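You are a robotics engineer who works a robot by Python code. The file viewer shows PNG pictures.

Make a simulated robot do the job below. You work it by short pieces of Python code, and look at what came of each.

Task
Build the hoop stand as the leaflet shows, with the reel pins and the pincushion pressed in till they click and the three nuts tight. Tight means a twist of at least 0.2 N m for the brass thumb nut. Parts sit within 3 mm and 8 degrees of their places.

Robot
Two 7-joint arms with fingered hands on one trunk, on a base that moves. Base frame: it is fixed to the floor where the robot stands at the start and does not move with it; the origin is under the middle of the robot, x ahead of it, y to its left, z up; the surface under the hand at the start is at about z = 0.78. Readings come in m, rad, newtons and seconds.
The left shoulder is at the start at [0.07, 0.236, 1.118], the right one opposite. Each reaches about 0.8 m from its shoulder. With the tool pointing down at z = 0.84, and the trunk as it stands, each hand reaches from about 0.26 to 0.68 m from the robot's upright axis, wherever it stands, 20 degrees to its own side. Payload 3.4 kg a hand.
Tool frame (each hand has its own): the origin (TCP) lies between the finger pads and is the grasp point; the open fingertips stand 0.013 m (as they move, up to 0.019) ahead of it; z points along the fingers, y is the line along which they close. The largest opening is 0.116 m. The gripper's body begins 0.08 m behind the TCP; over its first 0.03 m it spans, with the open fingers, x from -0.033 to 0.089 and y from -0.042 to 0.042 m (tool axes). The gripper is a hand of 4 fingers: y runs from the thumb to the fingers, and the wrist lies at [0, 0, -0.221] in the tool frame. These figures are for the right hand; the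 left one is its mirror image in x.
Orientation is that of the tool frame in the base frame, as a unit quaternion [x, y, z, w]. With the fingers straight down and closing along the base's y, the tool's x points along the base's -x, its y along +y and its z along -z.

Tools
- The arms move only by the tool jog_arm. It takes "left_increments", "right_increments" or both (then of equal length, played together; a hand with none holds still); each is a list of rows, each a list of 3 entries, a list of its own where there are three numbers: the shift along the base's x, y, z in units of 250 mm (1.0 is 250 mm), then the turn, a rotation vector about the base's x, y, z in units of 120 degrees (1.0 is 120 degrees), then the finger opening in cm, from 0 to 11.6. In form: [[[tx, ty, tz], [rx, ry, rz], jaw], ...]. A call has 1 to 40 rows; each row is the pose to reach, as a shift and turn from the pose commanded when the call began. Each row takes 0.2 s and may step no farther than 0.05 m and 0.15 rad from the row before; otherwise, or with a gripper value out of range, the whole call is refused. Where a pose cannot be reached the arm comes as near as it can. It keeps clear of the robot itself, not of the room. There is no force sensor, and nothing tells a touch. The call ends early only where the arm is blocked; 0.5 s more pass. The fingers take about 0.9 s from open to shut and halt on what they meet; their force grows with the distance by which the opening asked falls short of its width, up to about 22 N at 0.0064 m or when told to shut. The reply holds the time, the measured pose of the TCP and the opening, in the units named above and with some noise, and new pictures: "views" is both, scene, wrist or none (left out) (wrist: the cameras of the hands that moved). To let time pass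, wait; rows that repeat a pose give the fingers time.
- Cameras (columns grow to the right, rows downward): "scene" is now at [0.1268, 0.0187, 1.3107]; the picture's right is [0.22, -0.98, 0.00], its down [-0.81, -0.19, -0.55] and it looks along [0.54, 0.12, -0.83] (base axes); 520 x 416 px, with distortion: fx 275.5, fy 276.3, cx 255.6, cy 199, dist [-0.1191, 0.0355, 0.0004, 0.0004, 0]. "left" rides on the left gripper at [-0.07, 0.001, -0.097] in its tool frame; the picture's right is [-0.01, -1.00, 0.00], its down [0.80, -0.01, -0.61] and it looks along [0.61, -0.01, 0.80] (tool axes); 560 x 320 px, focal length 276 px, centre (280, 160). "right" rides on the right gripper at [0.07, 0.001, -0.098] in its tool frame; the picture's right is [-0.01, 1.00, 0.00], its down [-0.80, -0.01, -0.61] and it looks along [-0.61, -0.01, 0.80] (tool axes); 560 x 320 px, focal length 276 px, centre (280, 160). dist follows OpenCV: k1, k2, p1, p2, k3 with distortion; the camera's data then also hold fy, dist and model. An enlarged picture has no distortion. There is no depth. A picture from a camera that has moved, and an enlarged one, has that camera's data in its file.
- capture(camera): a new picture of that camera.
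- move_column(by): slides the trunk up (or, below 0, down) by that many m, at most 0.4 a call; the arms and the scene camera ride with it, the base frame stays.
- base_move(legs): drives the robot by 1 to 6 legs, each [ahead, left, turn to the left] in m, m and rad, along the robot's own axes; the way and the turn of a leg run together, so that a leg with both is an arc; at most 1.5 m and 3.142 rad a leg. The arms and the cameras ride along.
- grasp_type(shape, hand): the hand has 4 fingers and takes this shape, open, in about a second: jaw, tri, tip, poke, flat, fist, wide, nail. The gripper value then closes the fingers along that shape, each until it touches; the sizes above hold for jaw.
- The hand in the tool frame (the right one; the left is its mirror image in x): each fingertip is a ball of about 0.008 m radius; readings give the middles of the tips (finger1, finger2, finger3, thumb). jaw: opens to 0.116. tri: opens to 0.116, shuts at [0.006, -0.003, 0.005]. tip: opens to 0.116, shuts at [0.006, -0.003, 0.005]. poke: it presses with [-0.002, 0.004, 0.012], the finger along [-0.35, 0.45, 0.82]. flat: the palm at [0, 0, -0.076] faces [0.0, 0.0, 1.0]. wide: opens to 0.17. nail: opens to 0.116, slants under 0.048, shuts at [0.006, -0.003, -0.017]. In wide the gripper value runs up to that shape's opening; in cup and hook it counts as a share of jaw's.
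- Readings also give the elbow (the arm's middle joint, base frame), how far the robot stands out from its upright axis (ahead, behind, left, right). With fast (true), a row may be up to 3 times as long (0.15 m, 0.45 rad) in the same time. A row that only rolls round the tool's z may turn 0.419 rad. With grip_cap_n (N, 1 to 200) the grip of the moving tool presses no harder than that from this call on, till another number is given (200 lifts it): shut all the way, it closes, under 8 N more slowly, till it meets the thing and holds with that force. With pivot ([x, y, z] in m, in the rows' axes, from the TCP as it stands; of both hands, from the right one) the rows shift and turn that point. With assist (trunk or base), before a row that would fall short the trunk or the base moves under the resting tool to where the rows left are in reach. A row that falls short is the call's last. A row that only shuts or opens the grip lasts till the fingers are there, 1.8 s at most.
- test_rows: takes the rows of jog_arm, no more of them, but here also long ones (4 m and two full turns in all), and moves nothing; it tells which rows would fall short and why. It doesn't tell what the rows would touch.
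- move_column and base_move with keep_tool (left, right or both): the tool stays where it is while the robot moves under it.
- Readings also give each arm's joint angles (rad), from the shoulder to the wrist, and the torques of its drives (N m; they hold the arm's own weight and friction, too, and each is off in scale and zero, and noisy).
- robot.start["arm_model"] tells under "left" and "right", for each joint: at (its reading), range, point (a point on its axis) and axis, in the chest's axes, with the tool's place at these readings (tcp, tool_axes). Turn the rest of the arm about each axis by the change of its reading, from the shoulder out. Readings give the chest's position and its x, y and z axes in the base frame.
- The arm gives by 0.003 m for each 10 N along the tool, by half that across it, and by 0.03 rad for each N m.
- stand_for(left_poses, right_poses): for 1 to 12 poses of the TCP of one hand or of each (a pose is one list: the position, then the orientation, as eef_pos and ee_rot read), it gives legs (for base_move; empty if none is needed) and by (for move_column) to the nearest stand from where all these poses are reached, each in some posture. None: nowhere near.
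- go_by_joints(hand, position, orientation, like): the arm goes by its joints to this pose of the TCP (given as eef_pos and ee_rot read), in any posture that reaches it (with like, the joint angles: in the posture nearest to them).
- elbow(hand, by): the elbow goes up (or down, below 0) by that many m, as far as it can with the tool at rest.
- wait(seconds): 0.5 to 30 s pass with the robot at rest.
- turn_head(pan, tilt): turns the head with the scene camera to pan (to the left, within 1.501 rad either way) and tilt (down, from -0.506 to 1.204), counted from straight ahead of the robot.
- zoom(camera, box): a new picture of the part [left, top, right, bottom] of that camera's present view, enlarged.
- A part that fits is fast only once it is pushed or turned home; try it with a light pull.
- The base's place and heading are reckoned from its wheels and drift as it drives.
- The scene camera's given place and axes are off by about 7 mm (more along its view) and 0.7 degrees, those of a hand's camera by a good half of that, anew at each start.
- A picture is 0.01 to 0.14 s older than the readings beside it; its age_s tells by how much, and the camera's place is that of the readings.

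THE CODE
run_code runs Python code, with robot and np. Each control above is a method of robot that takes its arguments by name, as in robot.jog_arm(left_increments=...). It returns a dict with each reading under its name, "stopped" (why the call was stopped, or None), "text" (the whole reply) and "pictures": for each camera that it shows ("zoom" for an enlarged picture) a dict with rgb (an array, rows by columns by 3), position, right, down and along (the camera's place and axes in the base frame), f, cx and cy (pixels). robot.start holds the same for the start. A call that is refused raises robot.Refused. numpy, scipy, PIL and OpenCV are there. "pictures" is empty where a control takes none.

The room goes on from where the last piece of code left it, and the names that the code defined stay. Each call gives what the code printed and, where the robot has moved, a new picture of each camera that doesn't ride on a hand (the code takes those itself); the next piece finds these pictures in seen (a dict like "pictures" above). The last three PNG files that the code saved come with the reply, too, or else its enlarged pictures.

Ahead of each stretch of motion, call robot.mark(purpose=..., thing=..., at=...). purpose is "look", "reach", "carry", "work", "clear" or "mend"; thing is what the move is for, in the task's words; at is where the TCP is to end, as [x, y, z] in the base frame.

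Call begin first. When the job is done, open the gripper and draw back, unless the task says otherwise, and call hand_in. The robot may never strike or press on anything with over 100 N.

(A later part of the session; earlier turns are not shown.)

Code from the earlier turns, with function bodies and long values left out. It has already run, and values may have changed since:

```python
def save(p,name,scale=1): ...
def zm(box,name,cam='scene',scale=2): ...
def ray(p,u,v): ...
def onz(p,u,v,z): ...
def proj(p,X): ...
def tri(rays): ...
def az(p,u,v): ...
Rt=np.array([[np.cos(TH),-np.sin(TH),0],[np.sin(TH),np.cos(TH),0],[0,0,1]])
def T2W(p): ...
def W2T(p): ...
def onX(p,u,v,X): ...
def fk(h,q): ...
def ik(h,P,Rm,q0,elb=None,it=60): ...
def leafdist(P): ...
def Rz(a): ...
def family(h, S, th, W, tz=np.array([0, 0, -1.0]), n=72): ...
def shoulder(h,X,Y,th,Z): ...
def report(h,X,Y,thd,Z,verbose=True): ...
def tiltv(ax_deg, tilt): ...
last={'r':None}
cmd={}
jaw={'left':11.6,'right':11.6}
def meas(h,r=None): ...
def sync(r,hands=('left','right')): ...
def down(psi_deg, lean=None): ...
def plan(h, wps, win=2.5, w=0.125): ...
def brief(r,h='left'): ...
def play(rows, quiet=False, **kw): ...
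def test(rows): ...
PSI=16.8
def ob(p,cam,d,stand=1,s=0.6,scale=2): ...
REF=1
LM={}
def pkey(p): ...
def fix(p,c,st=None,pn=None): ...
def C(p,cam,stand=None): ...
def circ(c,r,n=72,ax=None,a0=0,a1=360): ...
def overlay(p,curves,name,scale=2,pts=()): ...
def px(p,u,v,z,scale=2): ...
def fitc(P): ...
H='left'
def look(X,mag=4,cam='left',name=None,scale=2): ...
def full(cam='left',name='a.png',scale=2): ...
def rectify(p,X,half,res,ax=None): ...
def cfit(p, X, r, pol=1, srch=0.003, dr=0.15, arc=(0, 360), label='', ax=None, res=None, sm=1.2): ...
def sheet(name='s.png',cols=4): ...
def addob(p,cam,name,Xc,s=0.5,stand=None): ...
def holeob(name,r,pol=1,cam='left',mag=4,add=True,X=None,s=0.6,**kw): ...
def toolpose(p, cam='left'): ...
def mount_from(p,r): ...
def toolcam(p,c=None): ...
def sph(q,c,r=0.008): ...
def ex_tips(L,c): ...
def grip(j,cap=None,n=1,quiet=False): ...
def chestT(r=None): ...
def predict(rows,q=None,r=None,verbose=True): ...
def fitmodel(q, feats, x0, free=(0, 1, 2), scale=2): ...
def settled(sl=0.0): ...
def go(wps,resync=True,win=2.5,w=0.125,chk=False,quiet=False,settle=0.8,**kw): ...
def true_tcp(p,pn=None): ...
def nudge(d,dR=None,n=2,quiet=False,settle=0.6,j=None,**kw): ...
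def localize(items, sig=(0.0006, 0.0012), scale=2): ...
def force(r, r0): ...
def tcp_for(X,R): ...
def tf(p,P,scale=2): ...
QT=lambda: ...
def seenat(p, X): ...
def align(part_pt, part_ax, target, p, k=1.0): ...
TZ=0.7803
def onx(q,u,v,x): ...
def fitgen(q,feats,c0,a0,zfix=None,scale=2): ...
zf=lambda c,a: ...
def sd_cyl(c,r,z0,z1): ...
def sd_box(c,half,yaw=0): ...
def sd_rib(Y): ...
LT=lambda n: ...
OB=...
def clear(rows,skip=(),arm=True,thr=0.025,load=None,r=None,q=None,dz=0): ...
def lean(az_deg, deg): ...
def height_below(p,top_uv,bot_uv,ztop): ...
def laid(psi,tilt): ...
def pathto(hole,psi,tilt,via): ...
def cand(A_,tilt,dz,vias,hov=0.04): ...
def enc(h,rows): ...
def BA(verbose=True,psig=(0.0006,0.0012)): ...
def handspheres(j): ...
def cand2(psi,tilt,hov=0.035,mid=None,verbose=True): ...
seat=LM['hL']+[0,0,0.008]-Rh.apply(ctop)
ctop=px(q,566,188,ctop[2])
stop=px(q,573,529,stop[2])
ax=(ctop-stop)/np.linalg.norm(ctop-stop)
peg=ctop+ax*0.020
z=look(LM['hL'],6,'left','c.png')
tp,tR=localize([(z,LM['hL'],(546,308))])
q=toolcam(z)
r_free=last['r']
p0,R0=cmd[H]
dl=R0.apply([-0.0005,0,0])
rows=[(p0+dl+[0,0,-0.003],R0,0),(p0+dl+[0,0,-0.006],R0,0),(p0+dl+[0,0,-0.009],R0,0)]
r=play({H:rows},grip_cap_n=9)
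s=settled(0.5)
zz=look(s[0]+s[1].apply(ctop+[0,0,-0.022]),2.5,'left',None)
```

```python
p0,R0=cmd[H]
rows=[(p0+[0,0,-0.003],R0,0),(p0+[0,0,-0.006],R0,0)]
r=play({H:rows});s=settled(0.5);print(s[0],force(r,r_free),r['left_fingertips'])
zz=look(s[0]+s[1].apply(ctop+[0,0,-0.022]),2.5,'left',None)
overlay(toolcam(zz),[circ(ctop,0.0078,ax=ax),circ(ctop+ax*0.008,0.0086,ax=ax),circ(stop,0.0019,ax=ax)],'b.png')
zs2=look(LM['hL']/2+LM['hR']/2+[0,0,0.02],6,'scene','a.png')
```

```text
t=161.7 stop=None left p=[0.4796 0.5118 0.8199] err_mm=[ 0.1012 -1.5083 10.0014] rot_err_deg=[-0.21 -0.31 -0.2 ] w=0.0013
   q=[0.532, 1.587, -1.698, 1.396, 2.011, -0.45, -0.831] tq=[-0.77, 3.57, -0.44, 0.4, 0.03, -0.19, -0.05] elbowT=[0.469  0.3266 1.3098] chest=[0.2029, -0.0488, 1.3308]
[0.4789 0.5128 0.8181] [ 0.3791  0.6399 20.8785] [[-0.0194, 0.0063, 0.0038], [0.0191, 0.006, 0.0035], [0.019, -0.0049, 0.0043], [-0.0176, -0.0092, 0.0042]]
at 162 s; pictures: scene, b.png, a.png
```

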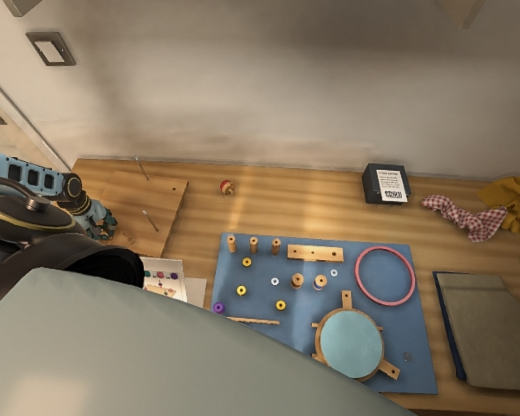

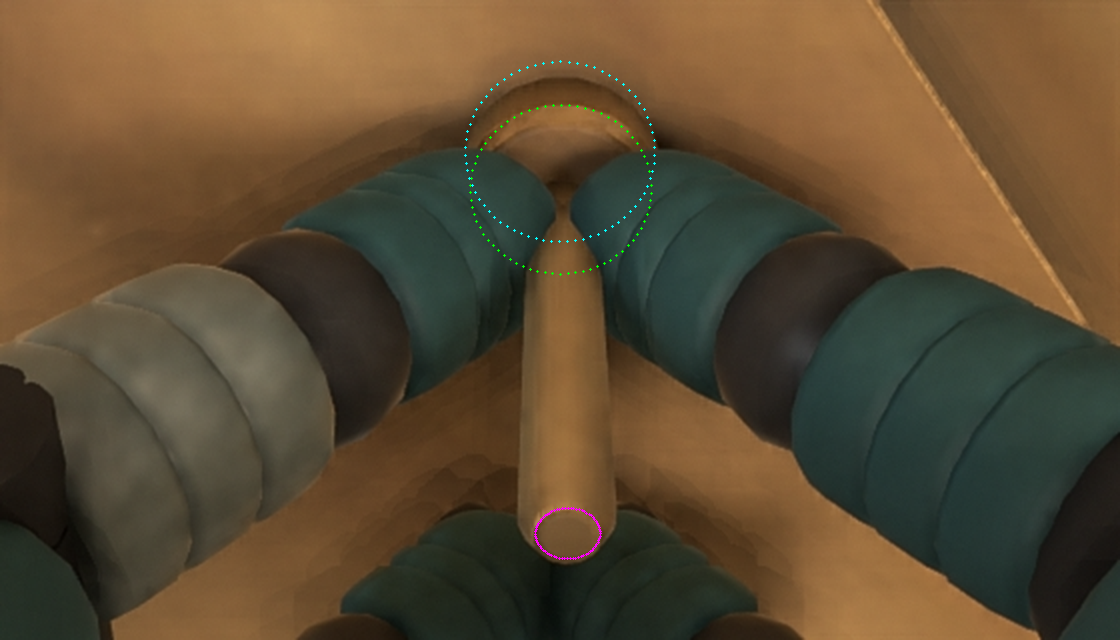

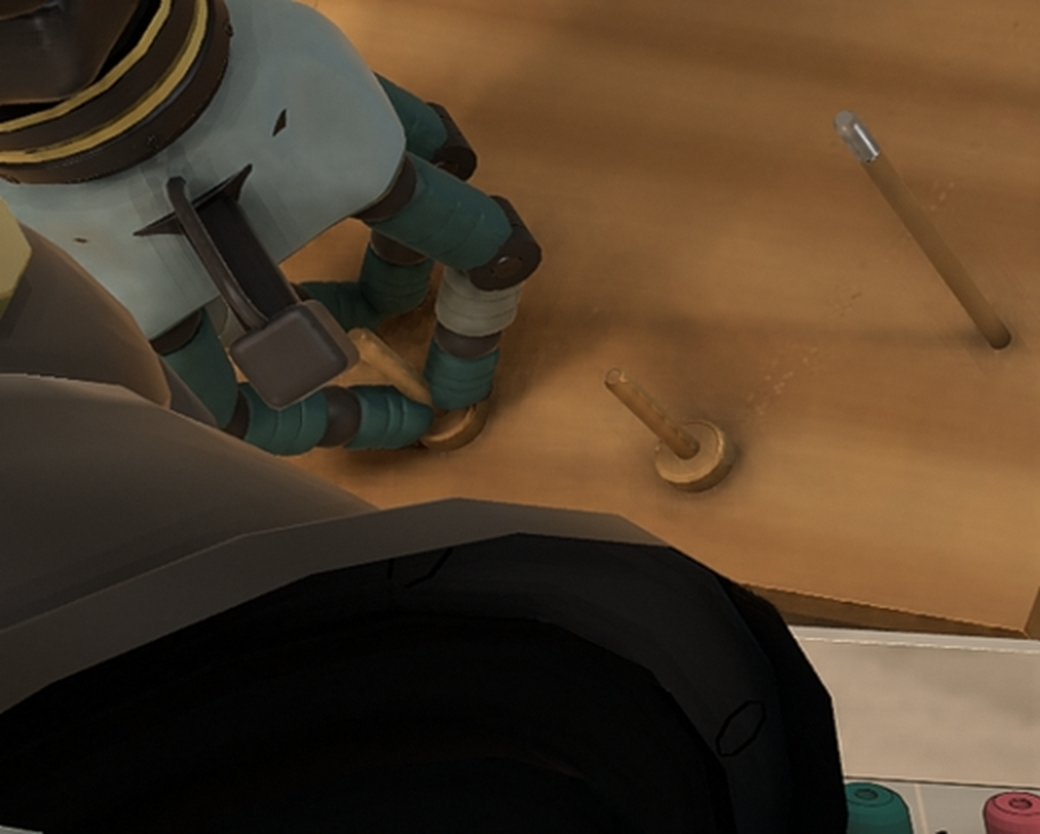

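```python
p0,R0=cmd[H]
rows=[(p0+[0,0,0.005],R0,0),(p0+[0,0,0.010],R0,0),(p0+[0,0,0.013],R0,0),(p0+[0,0,0.016],R0,0),(p0+[0,0,0.019],R0,0)]
r=play({H:rows},grip_cap_n=2.5);s=settled(0.5);print(s[0],force(r,r_free),r['left_fingertips'])
zz=look(s[0]+s[1].apply(ctop+[0,0,-0.022]),2.5,'left',None)
overlay(toolcam(zz),[circ(ctop,0.0078,ax=ax),circ(ctop+ax*0.008,0.0086,ax=ax),circ(stop,0.0019,ax=ax)],'b.png')
zs3=look(LM['hL']/2+LM['hR']/2+[0,0,0.02],6,'scene','a.png')
```

```text
t=163.3 stop=None left p=[0.4784 0.5121 0.8276] err_mm=[-1.0988 -1.2083 -1.2986] rot_err_deg=[ 0.14 -0.23 -0.05] w=0.0
   q=[0.534, 1.63, -1.686, 1.452, 1.955, -0.452, -0.78] tq=[1.28, 11.69, 2.12, -1.39, -0.11, -0.22, -0.01] elbowT=[0.4623 0.3331 1.3202] chest=[0.2058, -0.0455, 1.3303]
[0.4782 0.5141 0.8284] [ 2.4184  0.9449 -5.1915] [[-0.0193, 0.009, 0.0046], [0.0188, 0.0068, 0.0056], [0.0184, -0.0059, 0.0043], [-0.0173, -0.0093, 0.0052]]
at 163 s; pictures: scene, b.png, a.png
```

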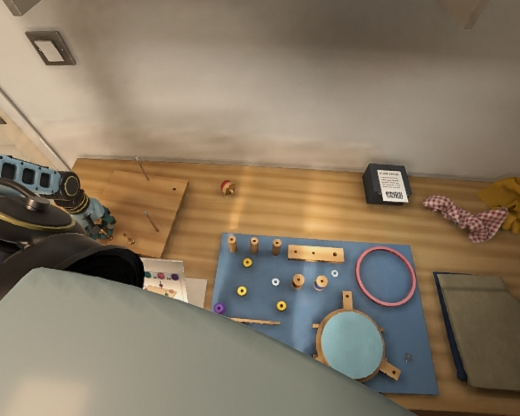

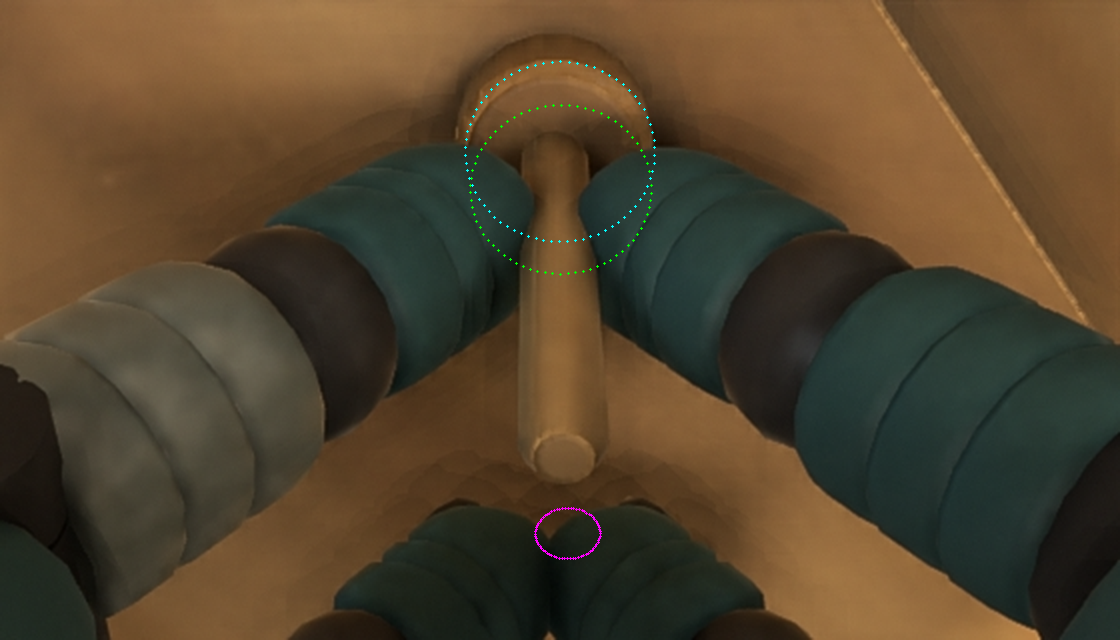

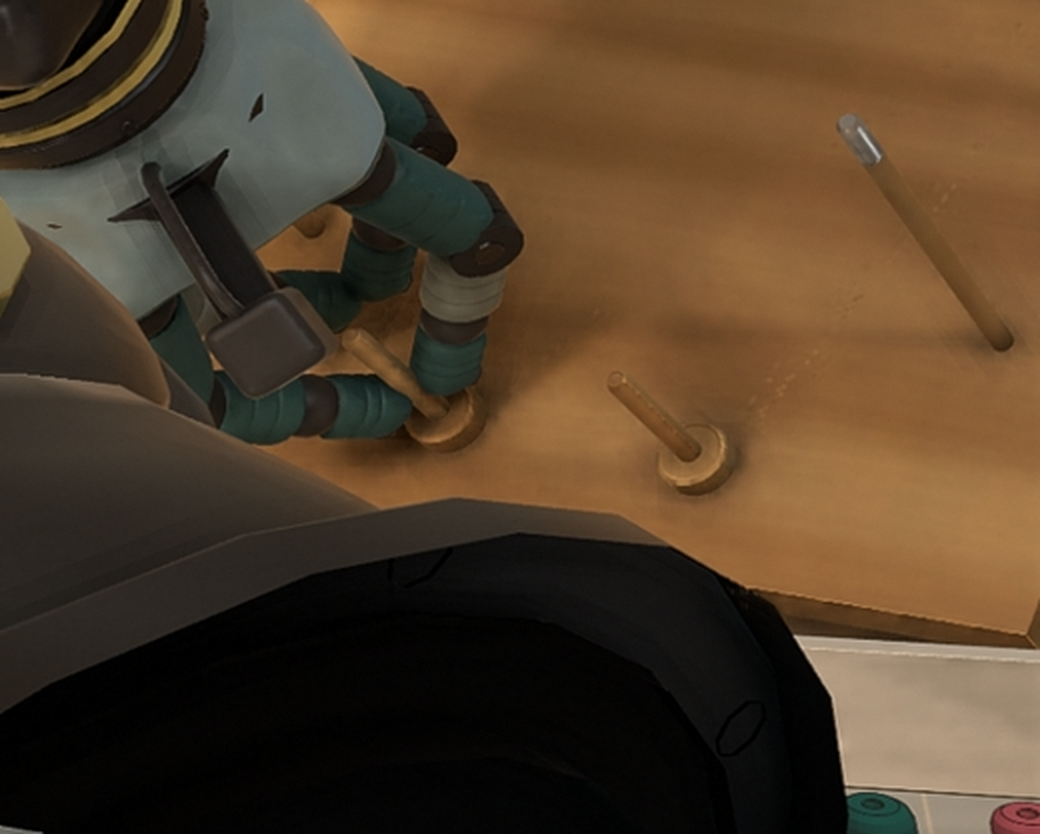

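```python
zp=look(T2W([0.79,0.008,0.80]),8,'scene','a.png')
zq=look(T2W([0.82,0.02,0.80]),3,'scene','b.png')
Cq=C(zp,'scene',REF)
c0=T2W([0.785,0.003,0.803]);a0=-T2W([-0.70,-0.71,0.11]);a0/=np.linalg.norm(a0)
overlay(Cq,[circ(c0,0.022,ax=a0),circ(c0+a0*0.012,0.022,ax=a0),circ(c0-a0*0.014,0.005,ax=a0)],'c.png')
```

```text
at 163 s; pictures: a.png, b.png, c.png
```

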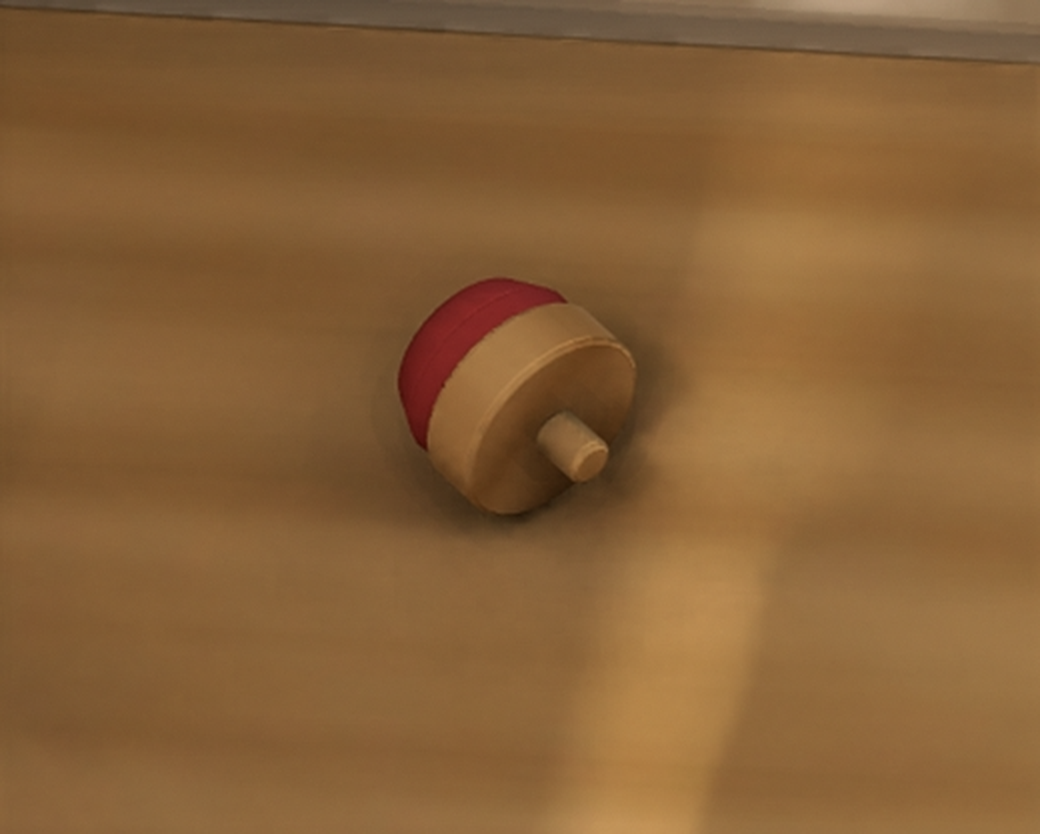

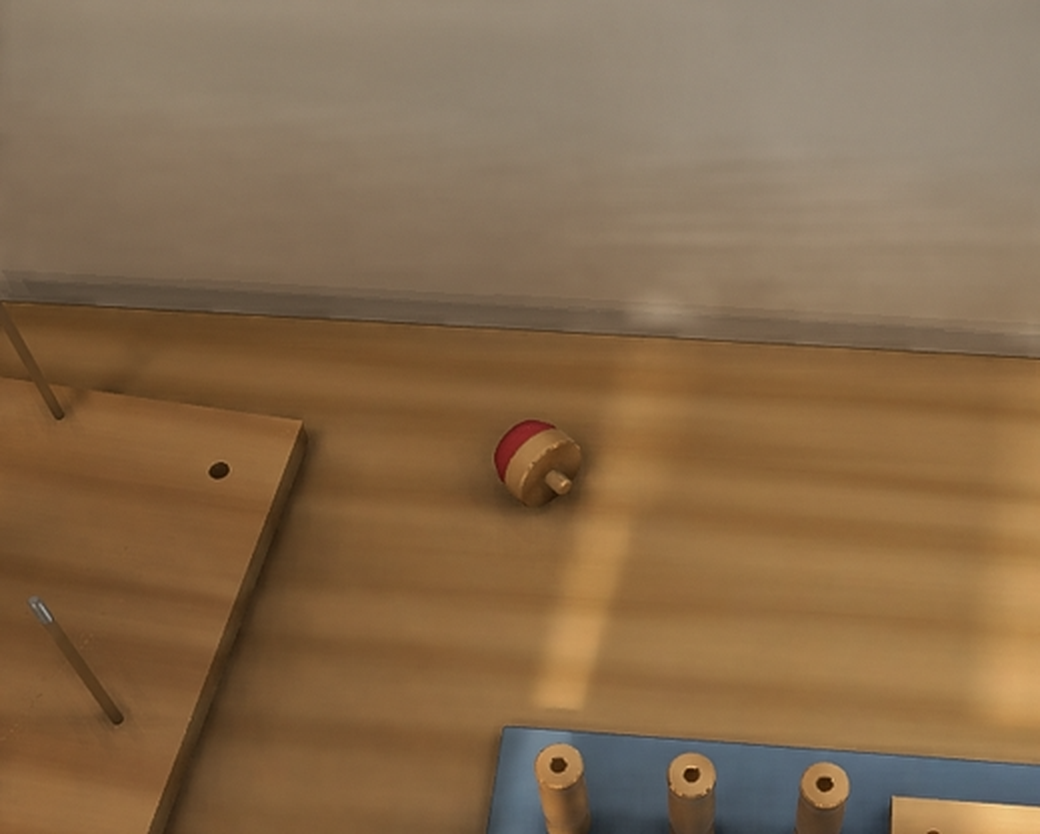

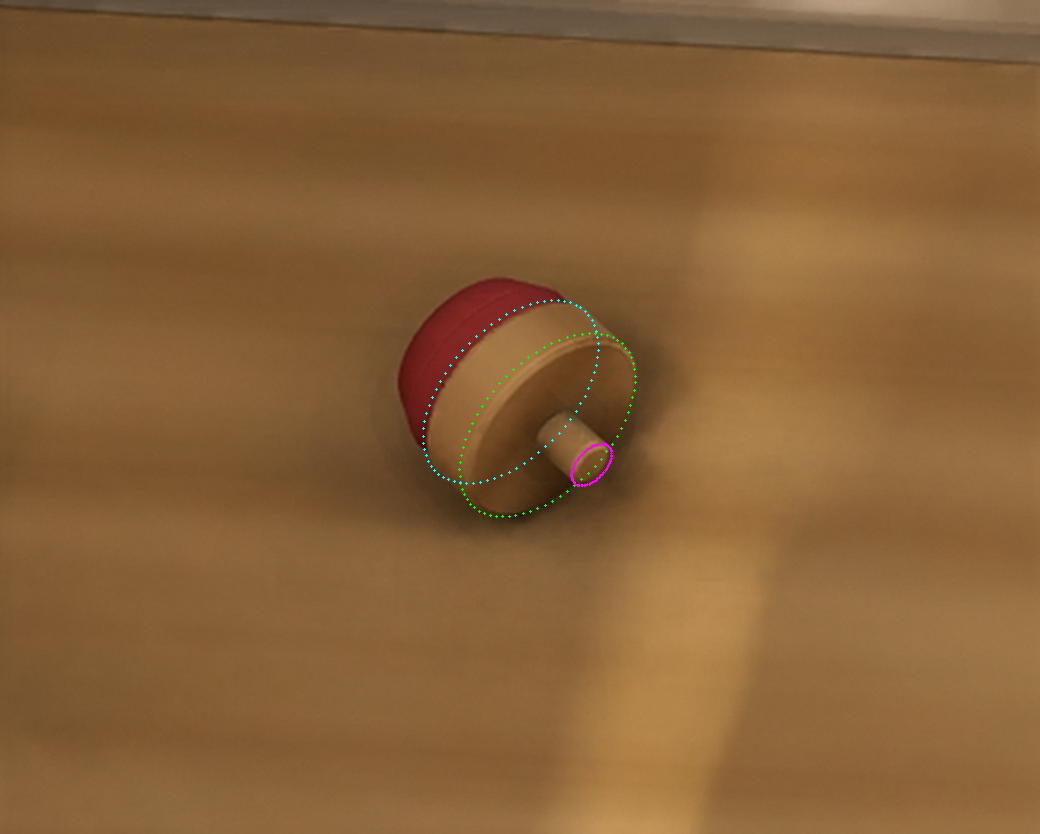

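```python
hLT=LT('hL');del OB['pin2']
OB['pinL']=sd_cyl(hLT[:2],0.003,0.80,0.854);OB['collarL']=sd_cyl(hLT[:2],0.009,0.798,0.807)
p0,R0=cmd[H]
Rg=down(PSI+45.4)
pinchX=c0+a0*0.006;pinchX[2]=0.802
gp=tcp_for(pinchX,Rg);print(W2T(gp))
jaw_s=jaw[H];jaw[H]=2.0
wp=[dict(p=p0+[0,0,0.045],v=0.025),dict(p=T2W([0.67,0.30,0.945]),v=0.04),dict(p=T2W([0.745,0.17,0.945]),R=Rg,j=4,v=0.04),dict(p=gp+[0,0,0.085],j=6.4,v=0.04),dict(p=gp+[0,0,0.045],v=0.025)]
rows=plan(H,wp);jaw[H]=jaw_s
qe=clear(rows,thr=0.035);clear([(gp,Rg,6.4)],q=qe,thr=0.04,skip=('pc',))
print(test({H:rows}))
```

```text
[0.802  0.0203 0.8065]
17 rows; pinL 4mm(f-1-1,1), pc 14mm(f-11,16), collarL 16mm(f-1-1,0), plate 23mm(f11,0), wall 24mm(f11,15), rodL 25mm(body,0)
   ik err 0.0 joint margin 0.76 end q [ 0.85  0.79 -1.22  1.04  1.23 -1.17 -0.11] elbow [0.568  0.1697 1.1989]
1 rows; table 14mm(f-1-1,0), wall 24mm(f11,0)
   ik err 0.0 joint margin 0.78 end q [ 0.82  0.66 -1.22  0.81  1.23 -1.08 -0.21] elbow [0.5659 0.1393 1.1798]
every row is in reach
left fingertips at the last pose, as now bent (base frame): [[0.761, 0.23, 0.846], [0.777, 0.264, 0.846], [0.765, 0.27, 0.846], [0.745, 0.239, 0.846]]
at 163 s; pictures: scene
```

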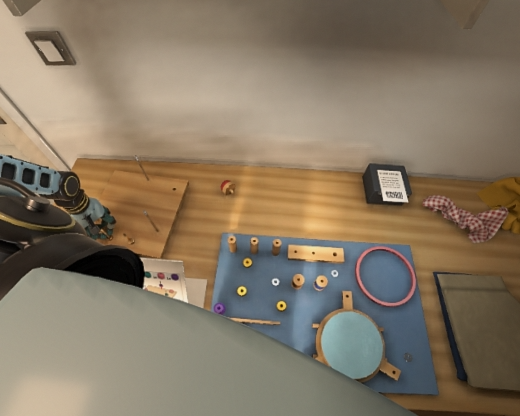

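```python
robot.mark(purpose='clear',thing='reel pin',at=[float(x) for x in p0+[0,0,0.05]])
r=grip(2.6)
wp[0]=dict(p=p0+[0,0,0.055],v=0.028)
rows=plan(H,wp)
robot.mark(purpose='mend',thing='pincushion',at=[float(x) for x in gp])
r=play({H:rows});s=settled(0.6)
z=look(pinchX,3,'left','c.png')
Cz=C(z,'left',REF)
overlay(Cz,[circ(c0,0.022,ax=a0),circ(c0+a0*0.012,0.022,ax=a0),circ(c0-a0*0.014,0.005,ax=a0)],'b.png')
zs4=look(LM['hL']/2+LM['hR']/2+[0,0,0.02],6,'scene','a.png')
```

```text
t=164.4 stop=None left p=[0.4787 0.5141 0.8286] err_mm=[-0.7988  0.7917 -0.2986] rot_err_deg=[ 0.04 -0.29 -0.05] w=0.0251
   q=[0.534, 1.632, -1.686, 1.452, 1.957, -0.456, -0.784] tq=[2.01, 10.43, 2.38, -1.3, 0.02, 0.01, -0.04] elbowT=[0.4623 0.3331 1.3202] chest=[0.2054, -0.0458, 1.3304]
   tips [[-0.0183, 0.0211, 0.0057], [0.0193, 0.0214, 0.0049], [0.0189, -0.0204, 0.005], [-0.0177, -0.0208, 0.0054]]
t=168.4 stop=None left p=[0.7614 0.2505 0.8507] err_mm=[-0.5444 -0.7255 -0.8   ] rot_err_deg=[-0.04 -0.16 -0.19] w=0.0639
   q=[0.892, 0.813, -1.302, 1.072, 1.274, -1.145, -0.086] tq=[10.73, 4.78, 4.53, 1.37, -0.02, 0.07, 0.02] elbowT=[0.5705 0.1741 1.2056] chest=[0.2059, -0.0471, 1.3302]
at 168 s; pictures: scene, c.png, b.png, a.png
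```

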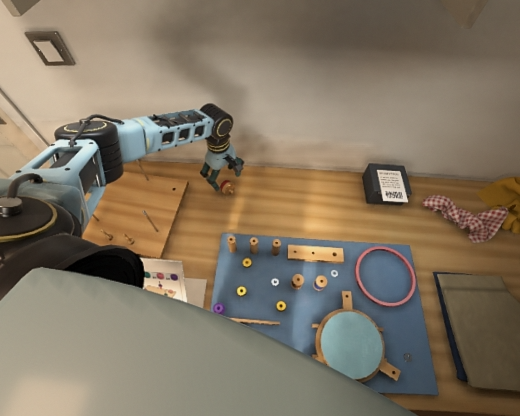

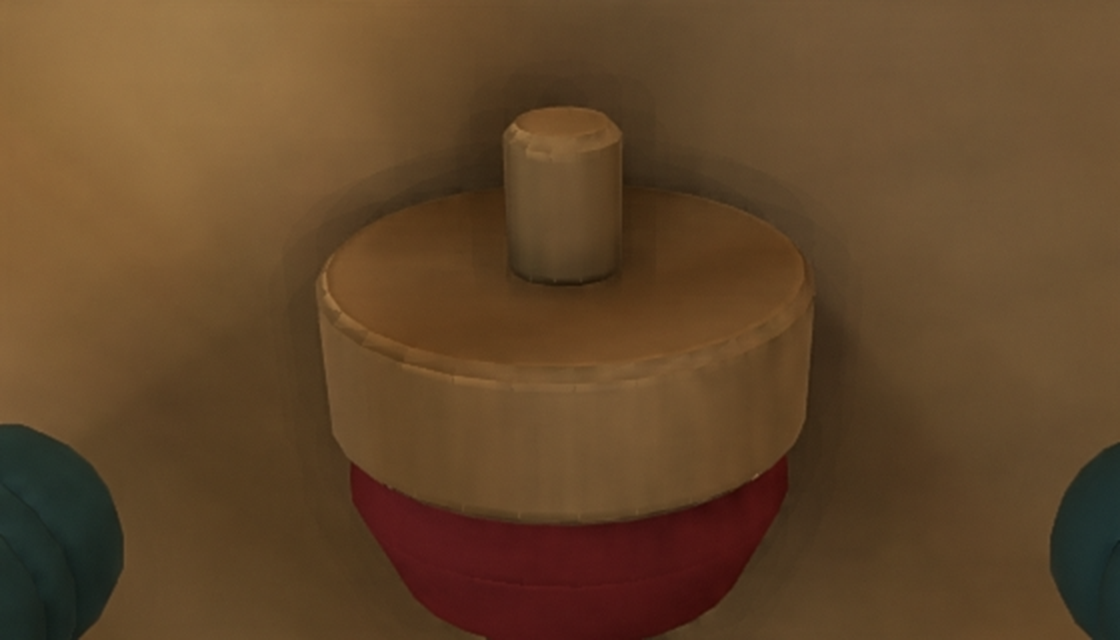

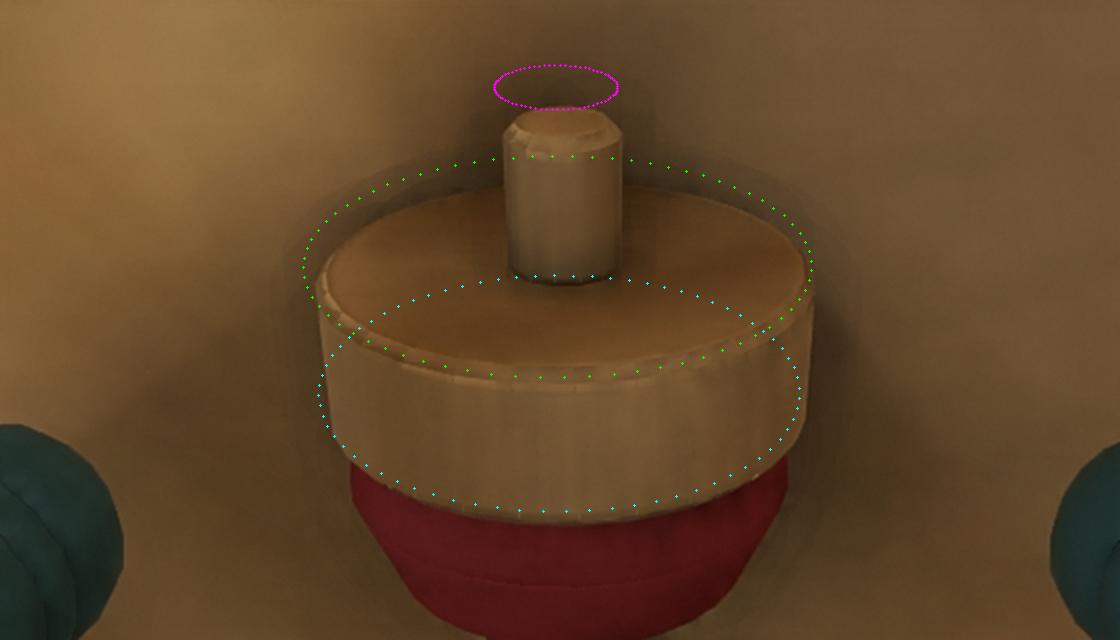

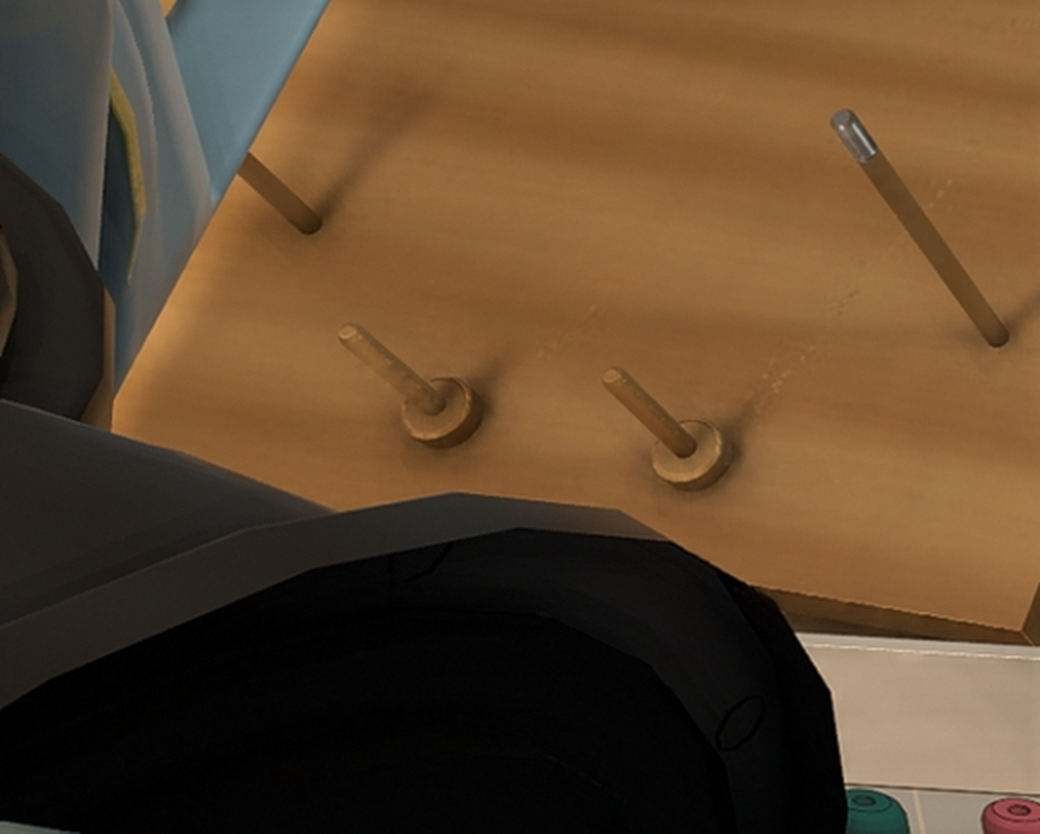

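```python
feats=[(0.021,0.0,[(480,190),(645,186),(328,275),(804,268),(565,366),(440,352),(690,350)]),(0.022,0.001,[(565,389),(440,377),(690,372),(317,292),(815,290)]),(0.022,0.012,[(565,524),(440,505),(690,506),(333,438),(803,425)]),(0.0039,-0.013,[(563,106),(516,122),(610,122),(563,139)])]
def zf2(c,a):
    lo=min((c+a*dz)[2]-0.022*np.sqrt(1-a[2]**2) for dz in (0.001,0.012));return lo-TZ
c1,a1,e=fitgen(Cz,feats,c0,a0,zfix=zf2);print(W2T(c1),a1@Rt,e,az(a1) if False else np.degrees(np.arctan2(*(a1@Rt)[[1,0]])))
c2,a2,e=fitgen(Cz,feats,c0,a0);print(W2T(c2),a2@Rt,e)
overlay(Cz,[circ(c1,0.021,ax=a1),circ(c1+a1*0.012,0.022,ax=a1),circ(c1-a1*0.013,0.0039,ax=a1)],'b.png')
pf=full('left','a.png')
tp,tR=true_tcp(z);print('in tool',tR.inv().apply(c1+a1*0.0062-tp)*1000,tR.inv().apply(a1))
```

```text
[0.7856 0.0045 0.8027] [ 0.6934  0.719  -0.0473] 2.4822325655900594 46.04061477236972
[0.7857 0.0046 0.802 ] [ 0.6934  0.7188 -0.0511] 2.501327555585575
in tool [-15.6057   2.6364  49.7174] [ 0.9989 -0.0124  0.0462]
at 168 s; pictures: b.png, a.png
```

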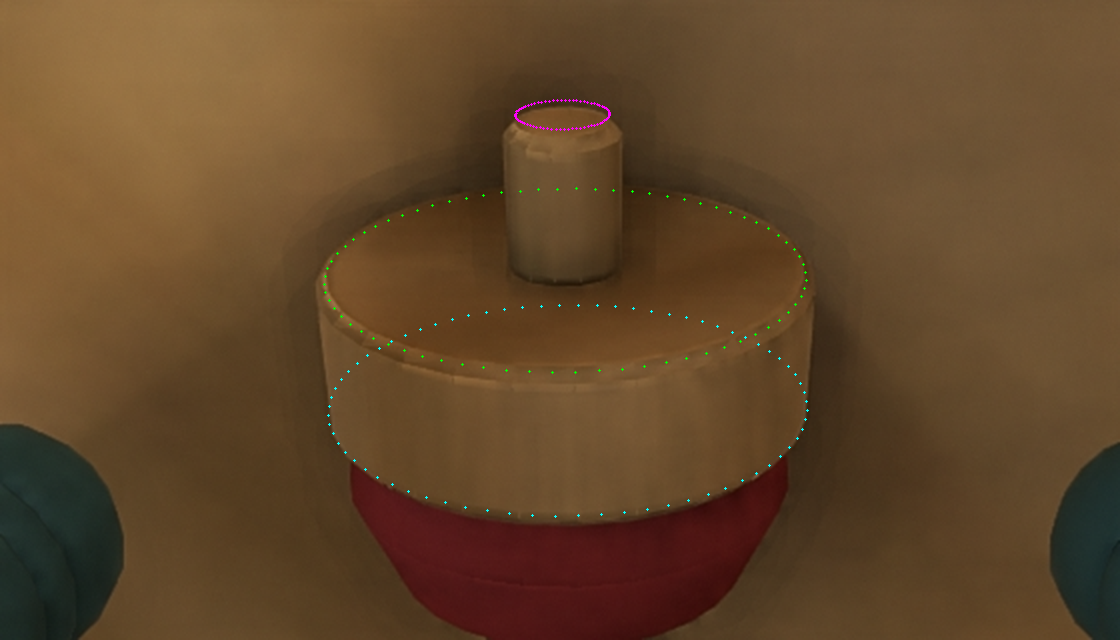

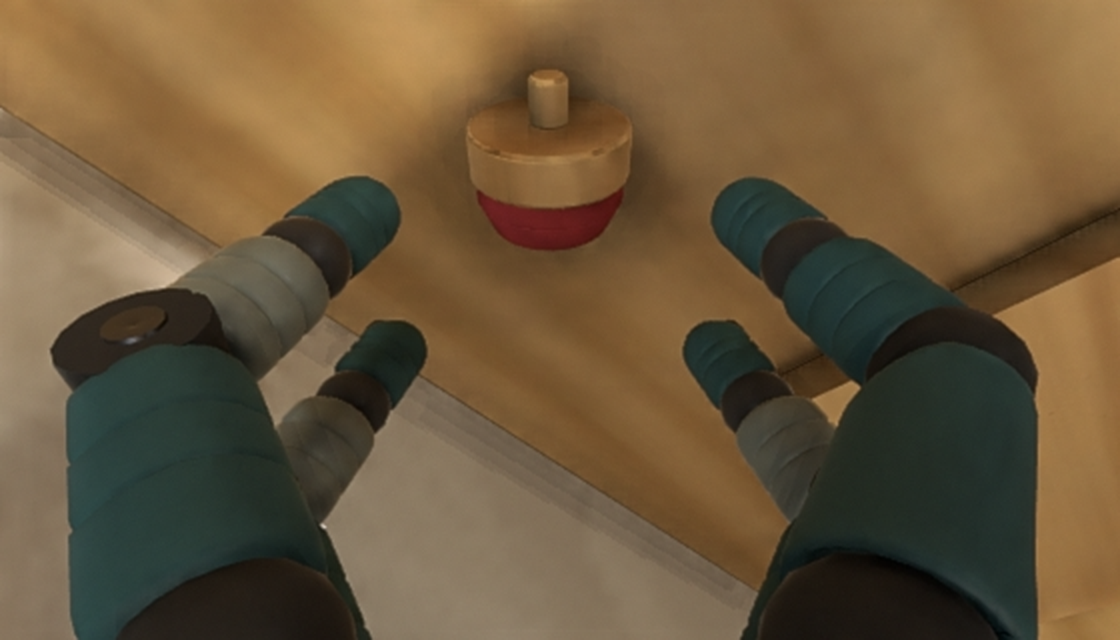

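```python
PM=np.array([-0.0183,0.0005,0.0045])
X=c1+a1*0.0066
d=X-tR.apply(PM)-tp;print(d)
p0,R0=cmd[H]
rows=plan(H,[dict(p=p0+d*[1,1,0.4],v=0.018),dict(p=p0+d,j=5.4,v=0.015)])
r=play({H:rows});s=settled(0.6);r_free=r
z=look(X,2.2,'left','c.png')
Cz=C(z,'left',REF)
overlay(Cz,[circ(c1,0.021,ax=a1),circ(c1+a1*0.012,0.022,ax=a1),circ(c1-a1*0.013,0.0039,ax=a1)],'b.png',pts=[X+0.022*R0.apply([0,1,0]),X-0.022*R0.apply([0,1,0])])
print(r['left_fingertips'])
```

```text
[ 0.0034  0.0016 -0.0452]
t=169.9 stop=None left p=[0.7644 0.2505 0.8054] err_mm=[-0.96   -2.3655 -0.8668] rot_err_deg=[-0.1  -0.06 -0.19] w=0.0546
   q=[0.852, 0.667, -1.292, 0.812, 1.283, -1.056, -0.206] tq=[11.04, 3.65, 3.31, 1.02, -0.07, 0.06, 0.02] elbowT=[0.5709 0.1411 1.1839] chest=[0.2059, -0.0472, 1.3302]
[[-0.0189, 0.0354, 0.005], [0.0191, 0.0351, 0.0039], [0.0195, -0.035, 0.0051], [-0.0183, -0.0348, 0.0044]]
at 170 s; pictures: scene, c.png, b.png
```

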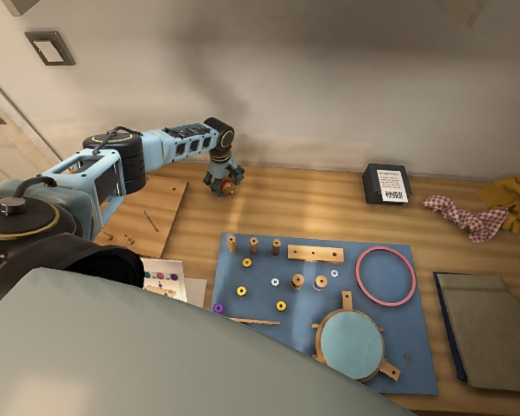

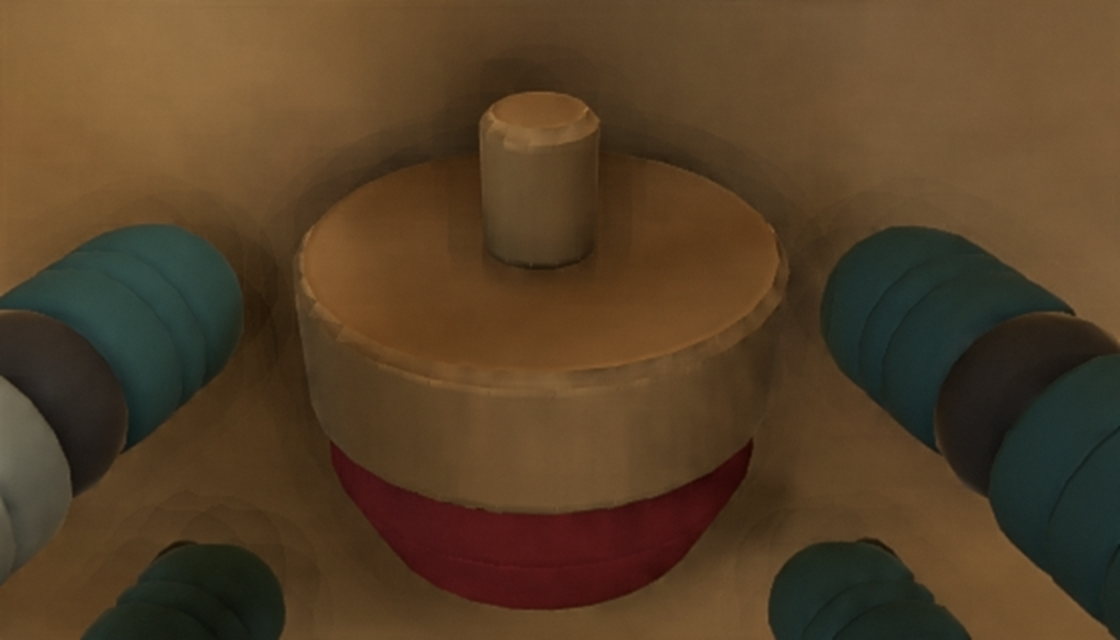

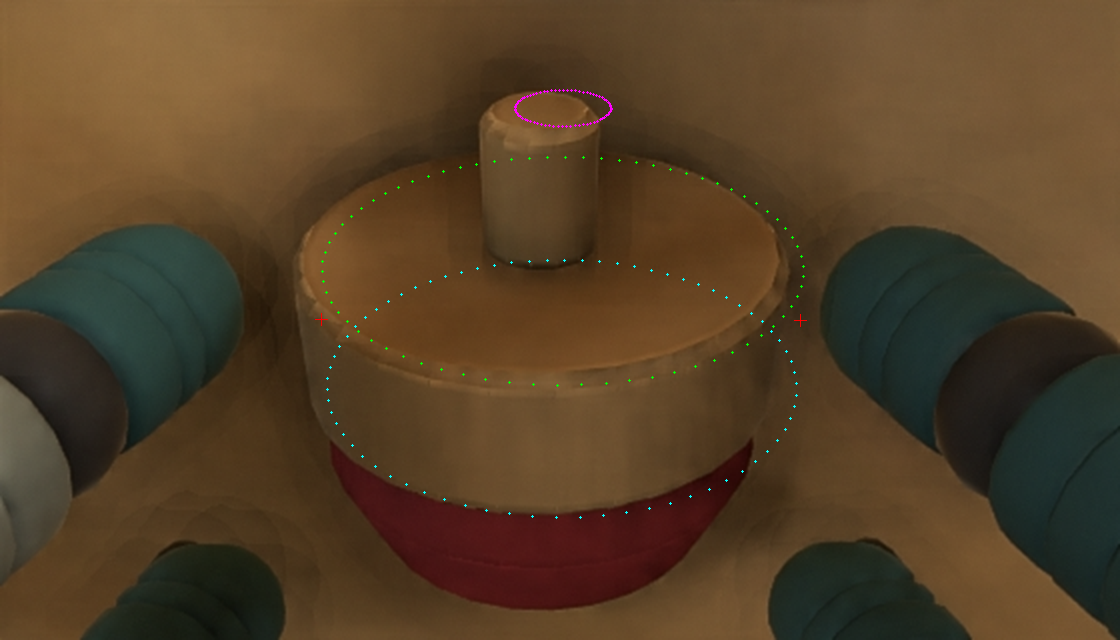

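```python
def fitpc(z,bot,ch,top,peg,c_,a_,name='b.png'):
    q=toolcam(z)
    feats=[(0.0208,0.0,bot),(0.022,0.001,ch),(0.022,0.0128,top),(0.0037,-0.012,peg)]
    c,a,e=fitgen(q,[f for f in feats if len(f[2])],c_,a_)
    overlay(q,[circ(c,0.0208,ax=a),circ(c+a*0.0128,0.022,ax=a),circ(c-a*0.012,0.0037,ax=a)],name)
    print('bottom',c*1000,'axis',a,'mid',(c+a*0.0066)*1000,'rms',round(e,2));return c,a
cT,aT=fitpc(z,[(470,157),(615,155),(305,265),(780,262),(542,370),(420,352),(665,352)],[(542,394),(420,378),(665,378),(296,275),(789,275)],[(542,513),(420,494),(665,494),(316,415)],[(540,92),(495,110),(586,110),(540,128)],[-0.025,0,0.0045],[1,0,0.05])
r=grip(2.5,cap=3.5)
z=look(X,2.2,'left','c.png')
```

```text
bottom [-24.8265  -0.4298   4.5044] axis [ 0.9989 -0.0146  0.0451] mid [-18.2339  -0.5261   4.8018] rms 0.89
t=170.9 stop=None left p=[0.7643 0.2504 0.8053] err_mm=[-1.06   -2.4655 -0.9668] rot_err_deg=[-0.04 -0.16 -0.19] w=0.0355
   q=[0.852, 0.667, -1.292, 0.813, 1.281, -1.056, -0.204] tq=[11.41, 4.44, 3.59, 1.27, 0.02, -0.01, -0.01] elbowT=[0.5709 0.1411 1.1839] chest=[0.206, -0.0472, 1.3302]
   tips [[-0.019, 0.0277, 0.0045], [0.0195, 0.0206, 0.0031], [0.0186, -0.0207, 0.0049], [-0.0177, -0.0265, 0.005]]
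at 171 s; pictures: scene, b.png, c.png
```

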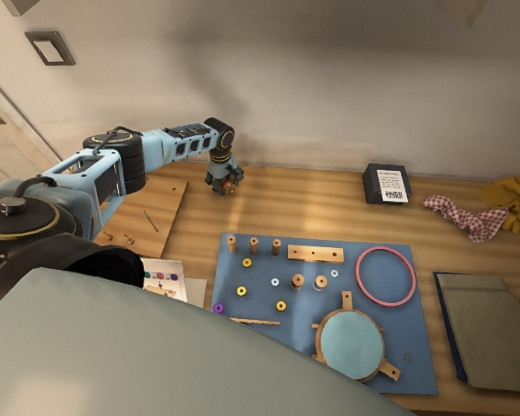

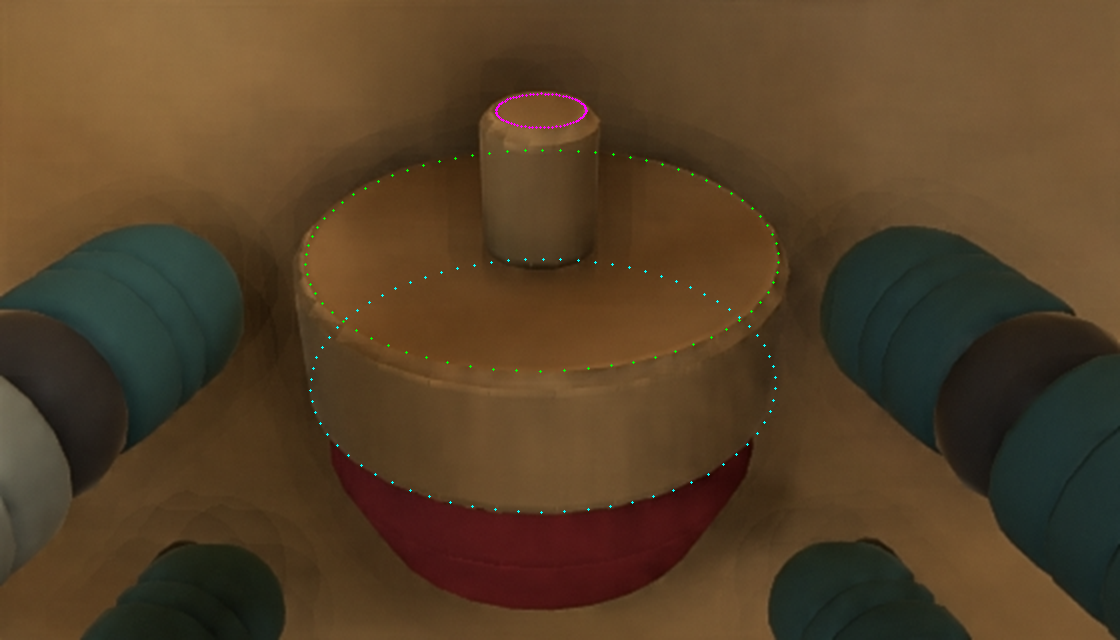

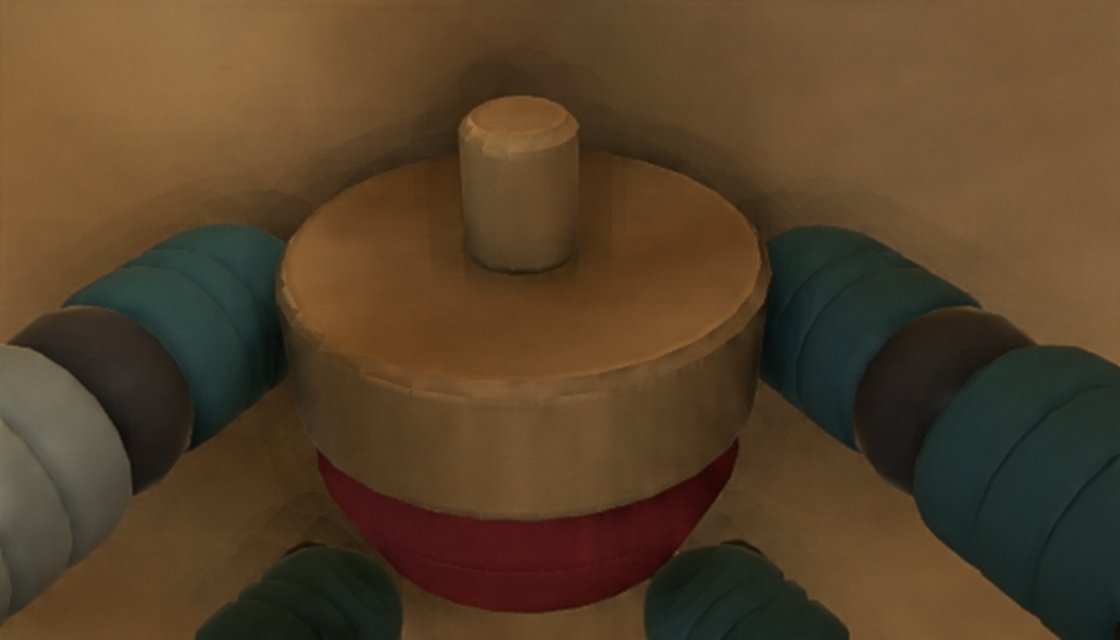

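```python
robot.mark(purpose='mend',thing='pincushion',at=[float(x) for x in cmd[H][0]+cmd[H][1].apply([-0.032,0,0.004])])
pP,RP=cmd[H];fw=RP.apply([-1,0,0])
arc=[(0.002,-0.0008),(0.006,-0.0005),(0.010,-0.0008),(0.014,-0.0018),(0.018,-0.0032)]
rows=[(pP+fw*a+[0,0,b],RP,2.5) for a,b in arc]
r=play({H:rows});s=settled(0.5);print(force(r,r_free),r['left_fingertips'])
z=look(s[0]+s[1].apply(PM),2.2,'left','c.png')
zs=look(s[0]+s[1].apply(PM),6,'scene','a.png')
```

```text
t=172.5 stop=None left p=[0.7567 0.2357 0.803 ] err_mm=[-0.265  -1.243  -0.0668] rot_err_deg=[-0.1  -0.06 -0.19] w=0.0348
   q=[0.836, 0.679, -1.3, 0.887, 1.253, -1.056, -0.131] tq=[9.5, 3.66, 3.3, 1.54, 0.22, -0.12, -0.03] elbowT=[0.5652 0.1436 1.1807] chest=[0.2056, -0.0472, 1.3302]
[ 5.8897  0.526  -4.0738] [[-0.019, 0.0277, 0.0045], [0.0195, 0.0206, 0.0031], [0.0186, -0.0207, 0.0049], [-0.0179, -0.0262, 0.0051]]
at 172 s; pictures: scene, c.png, a.png
```

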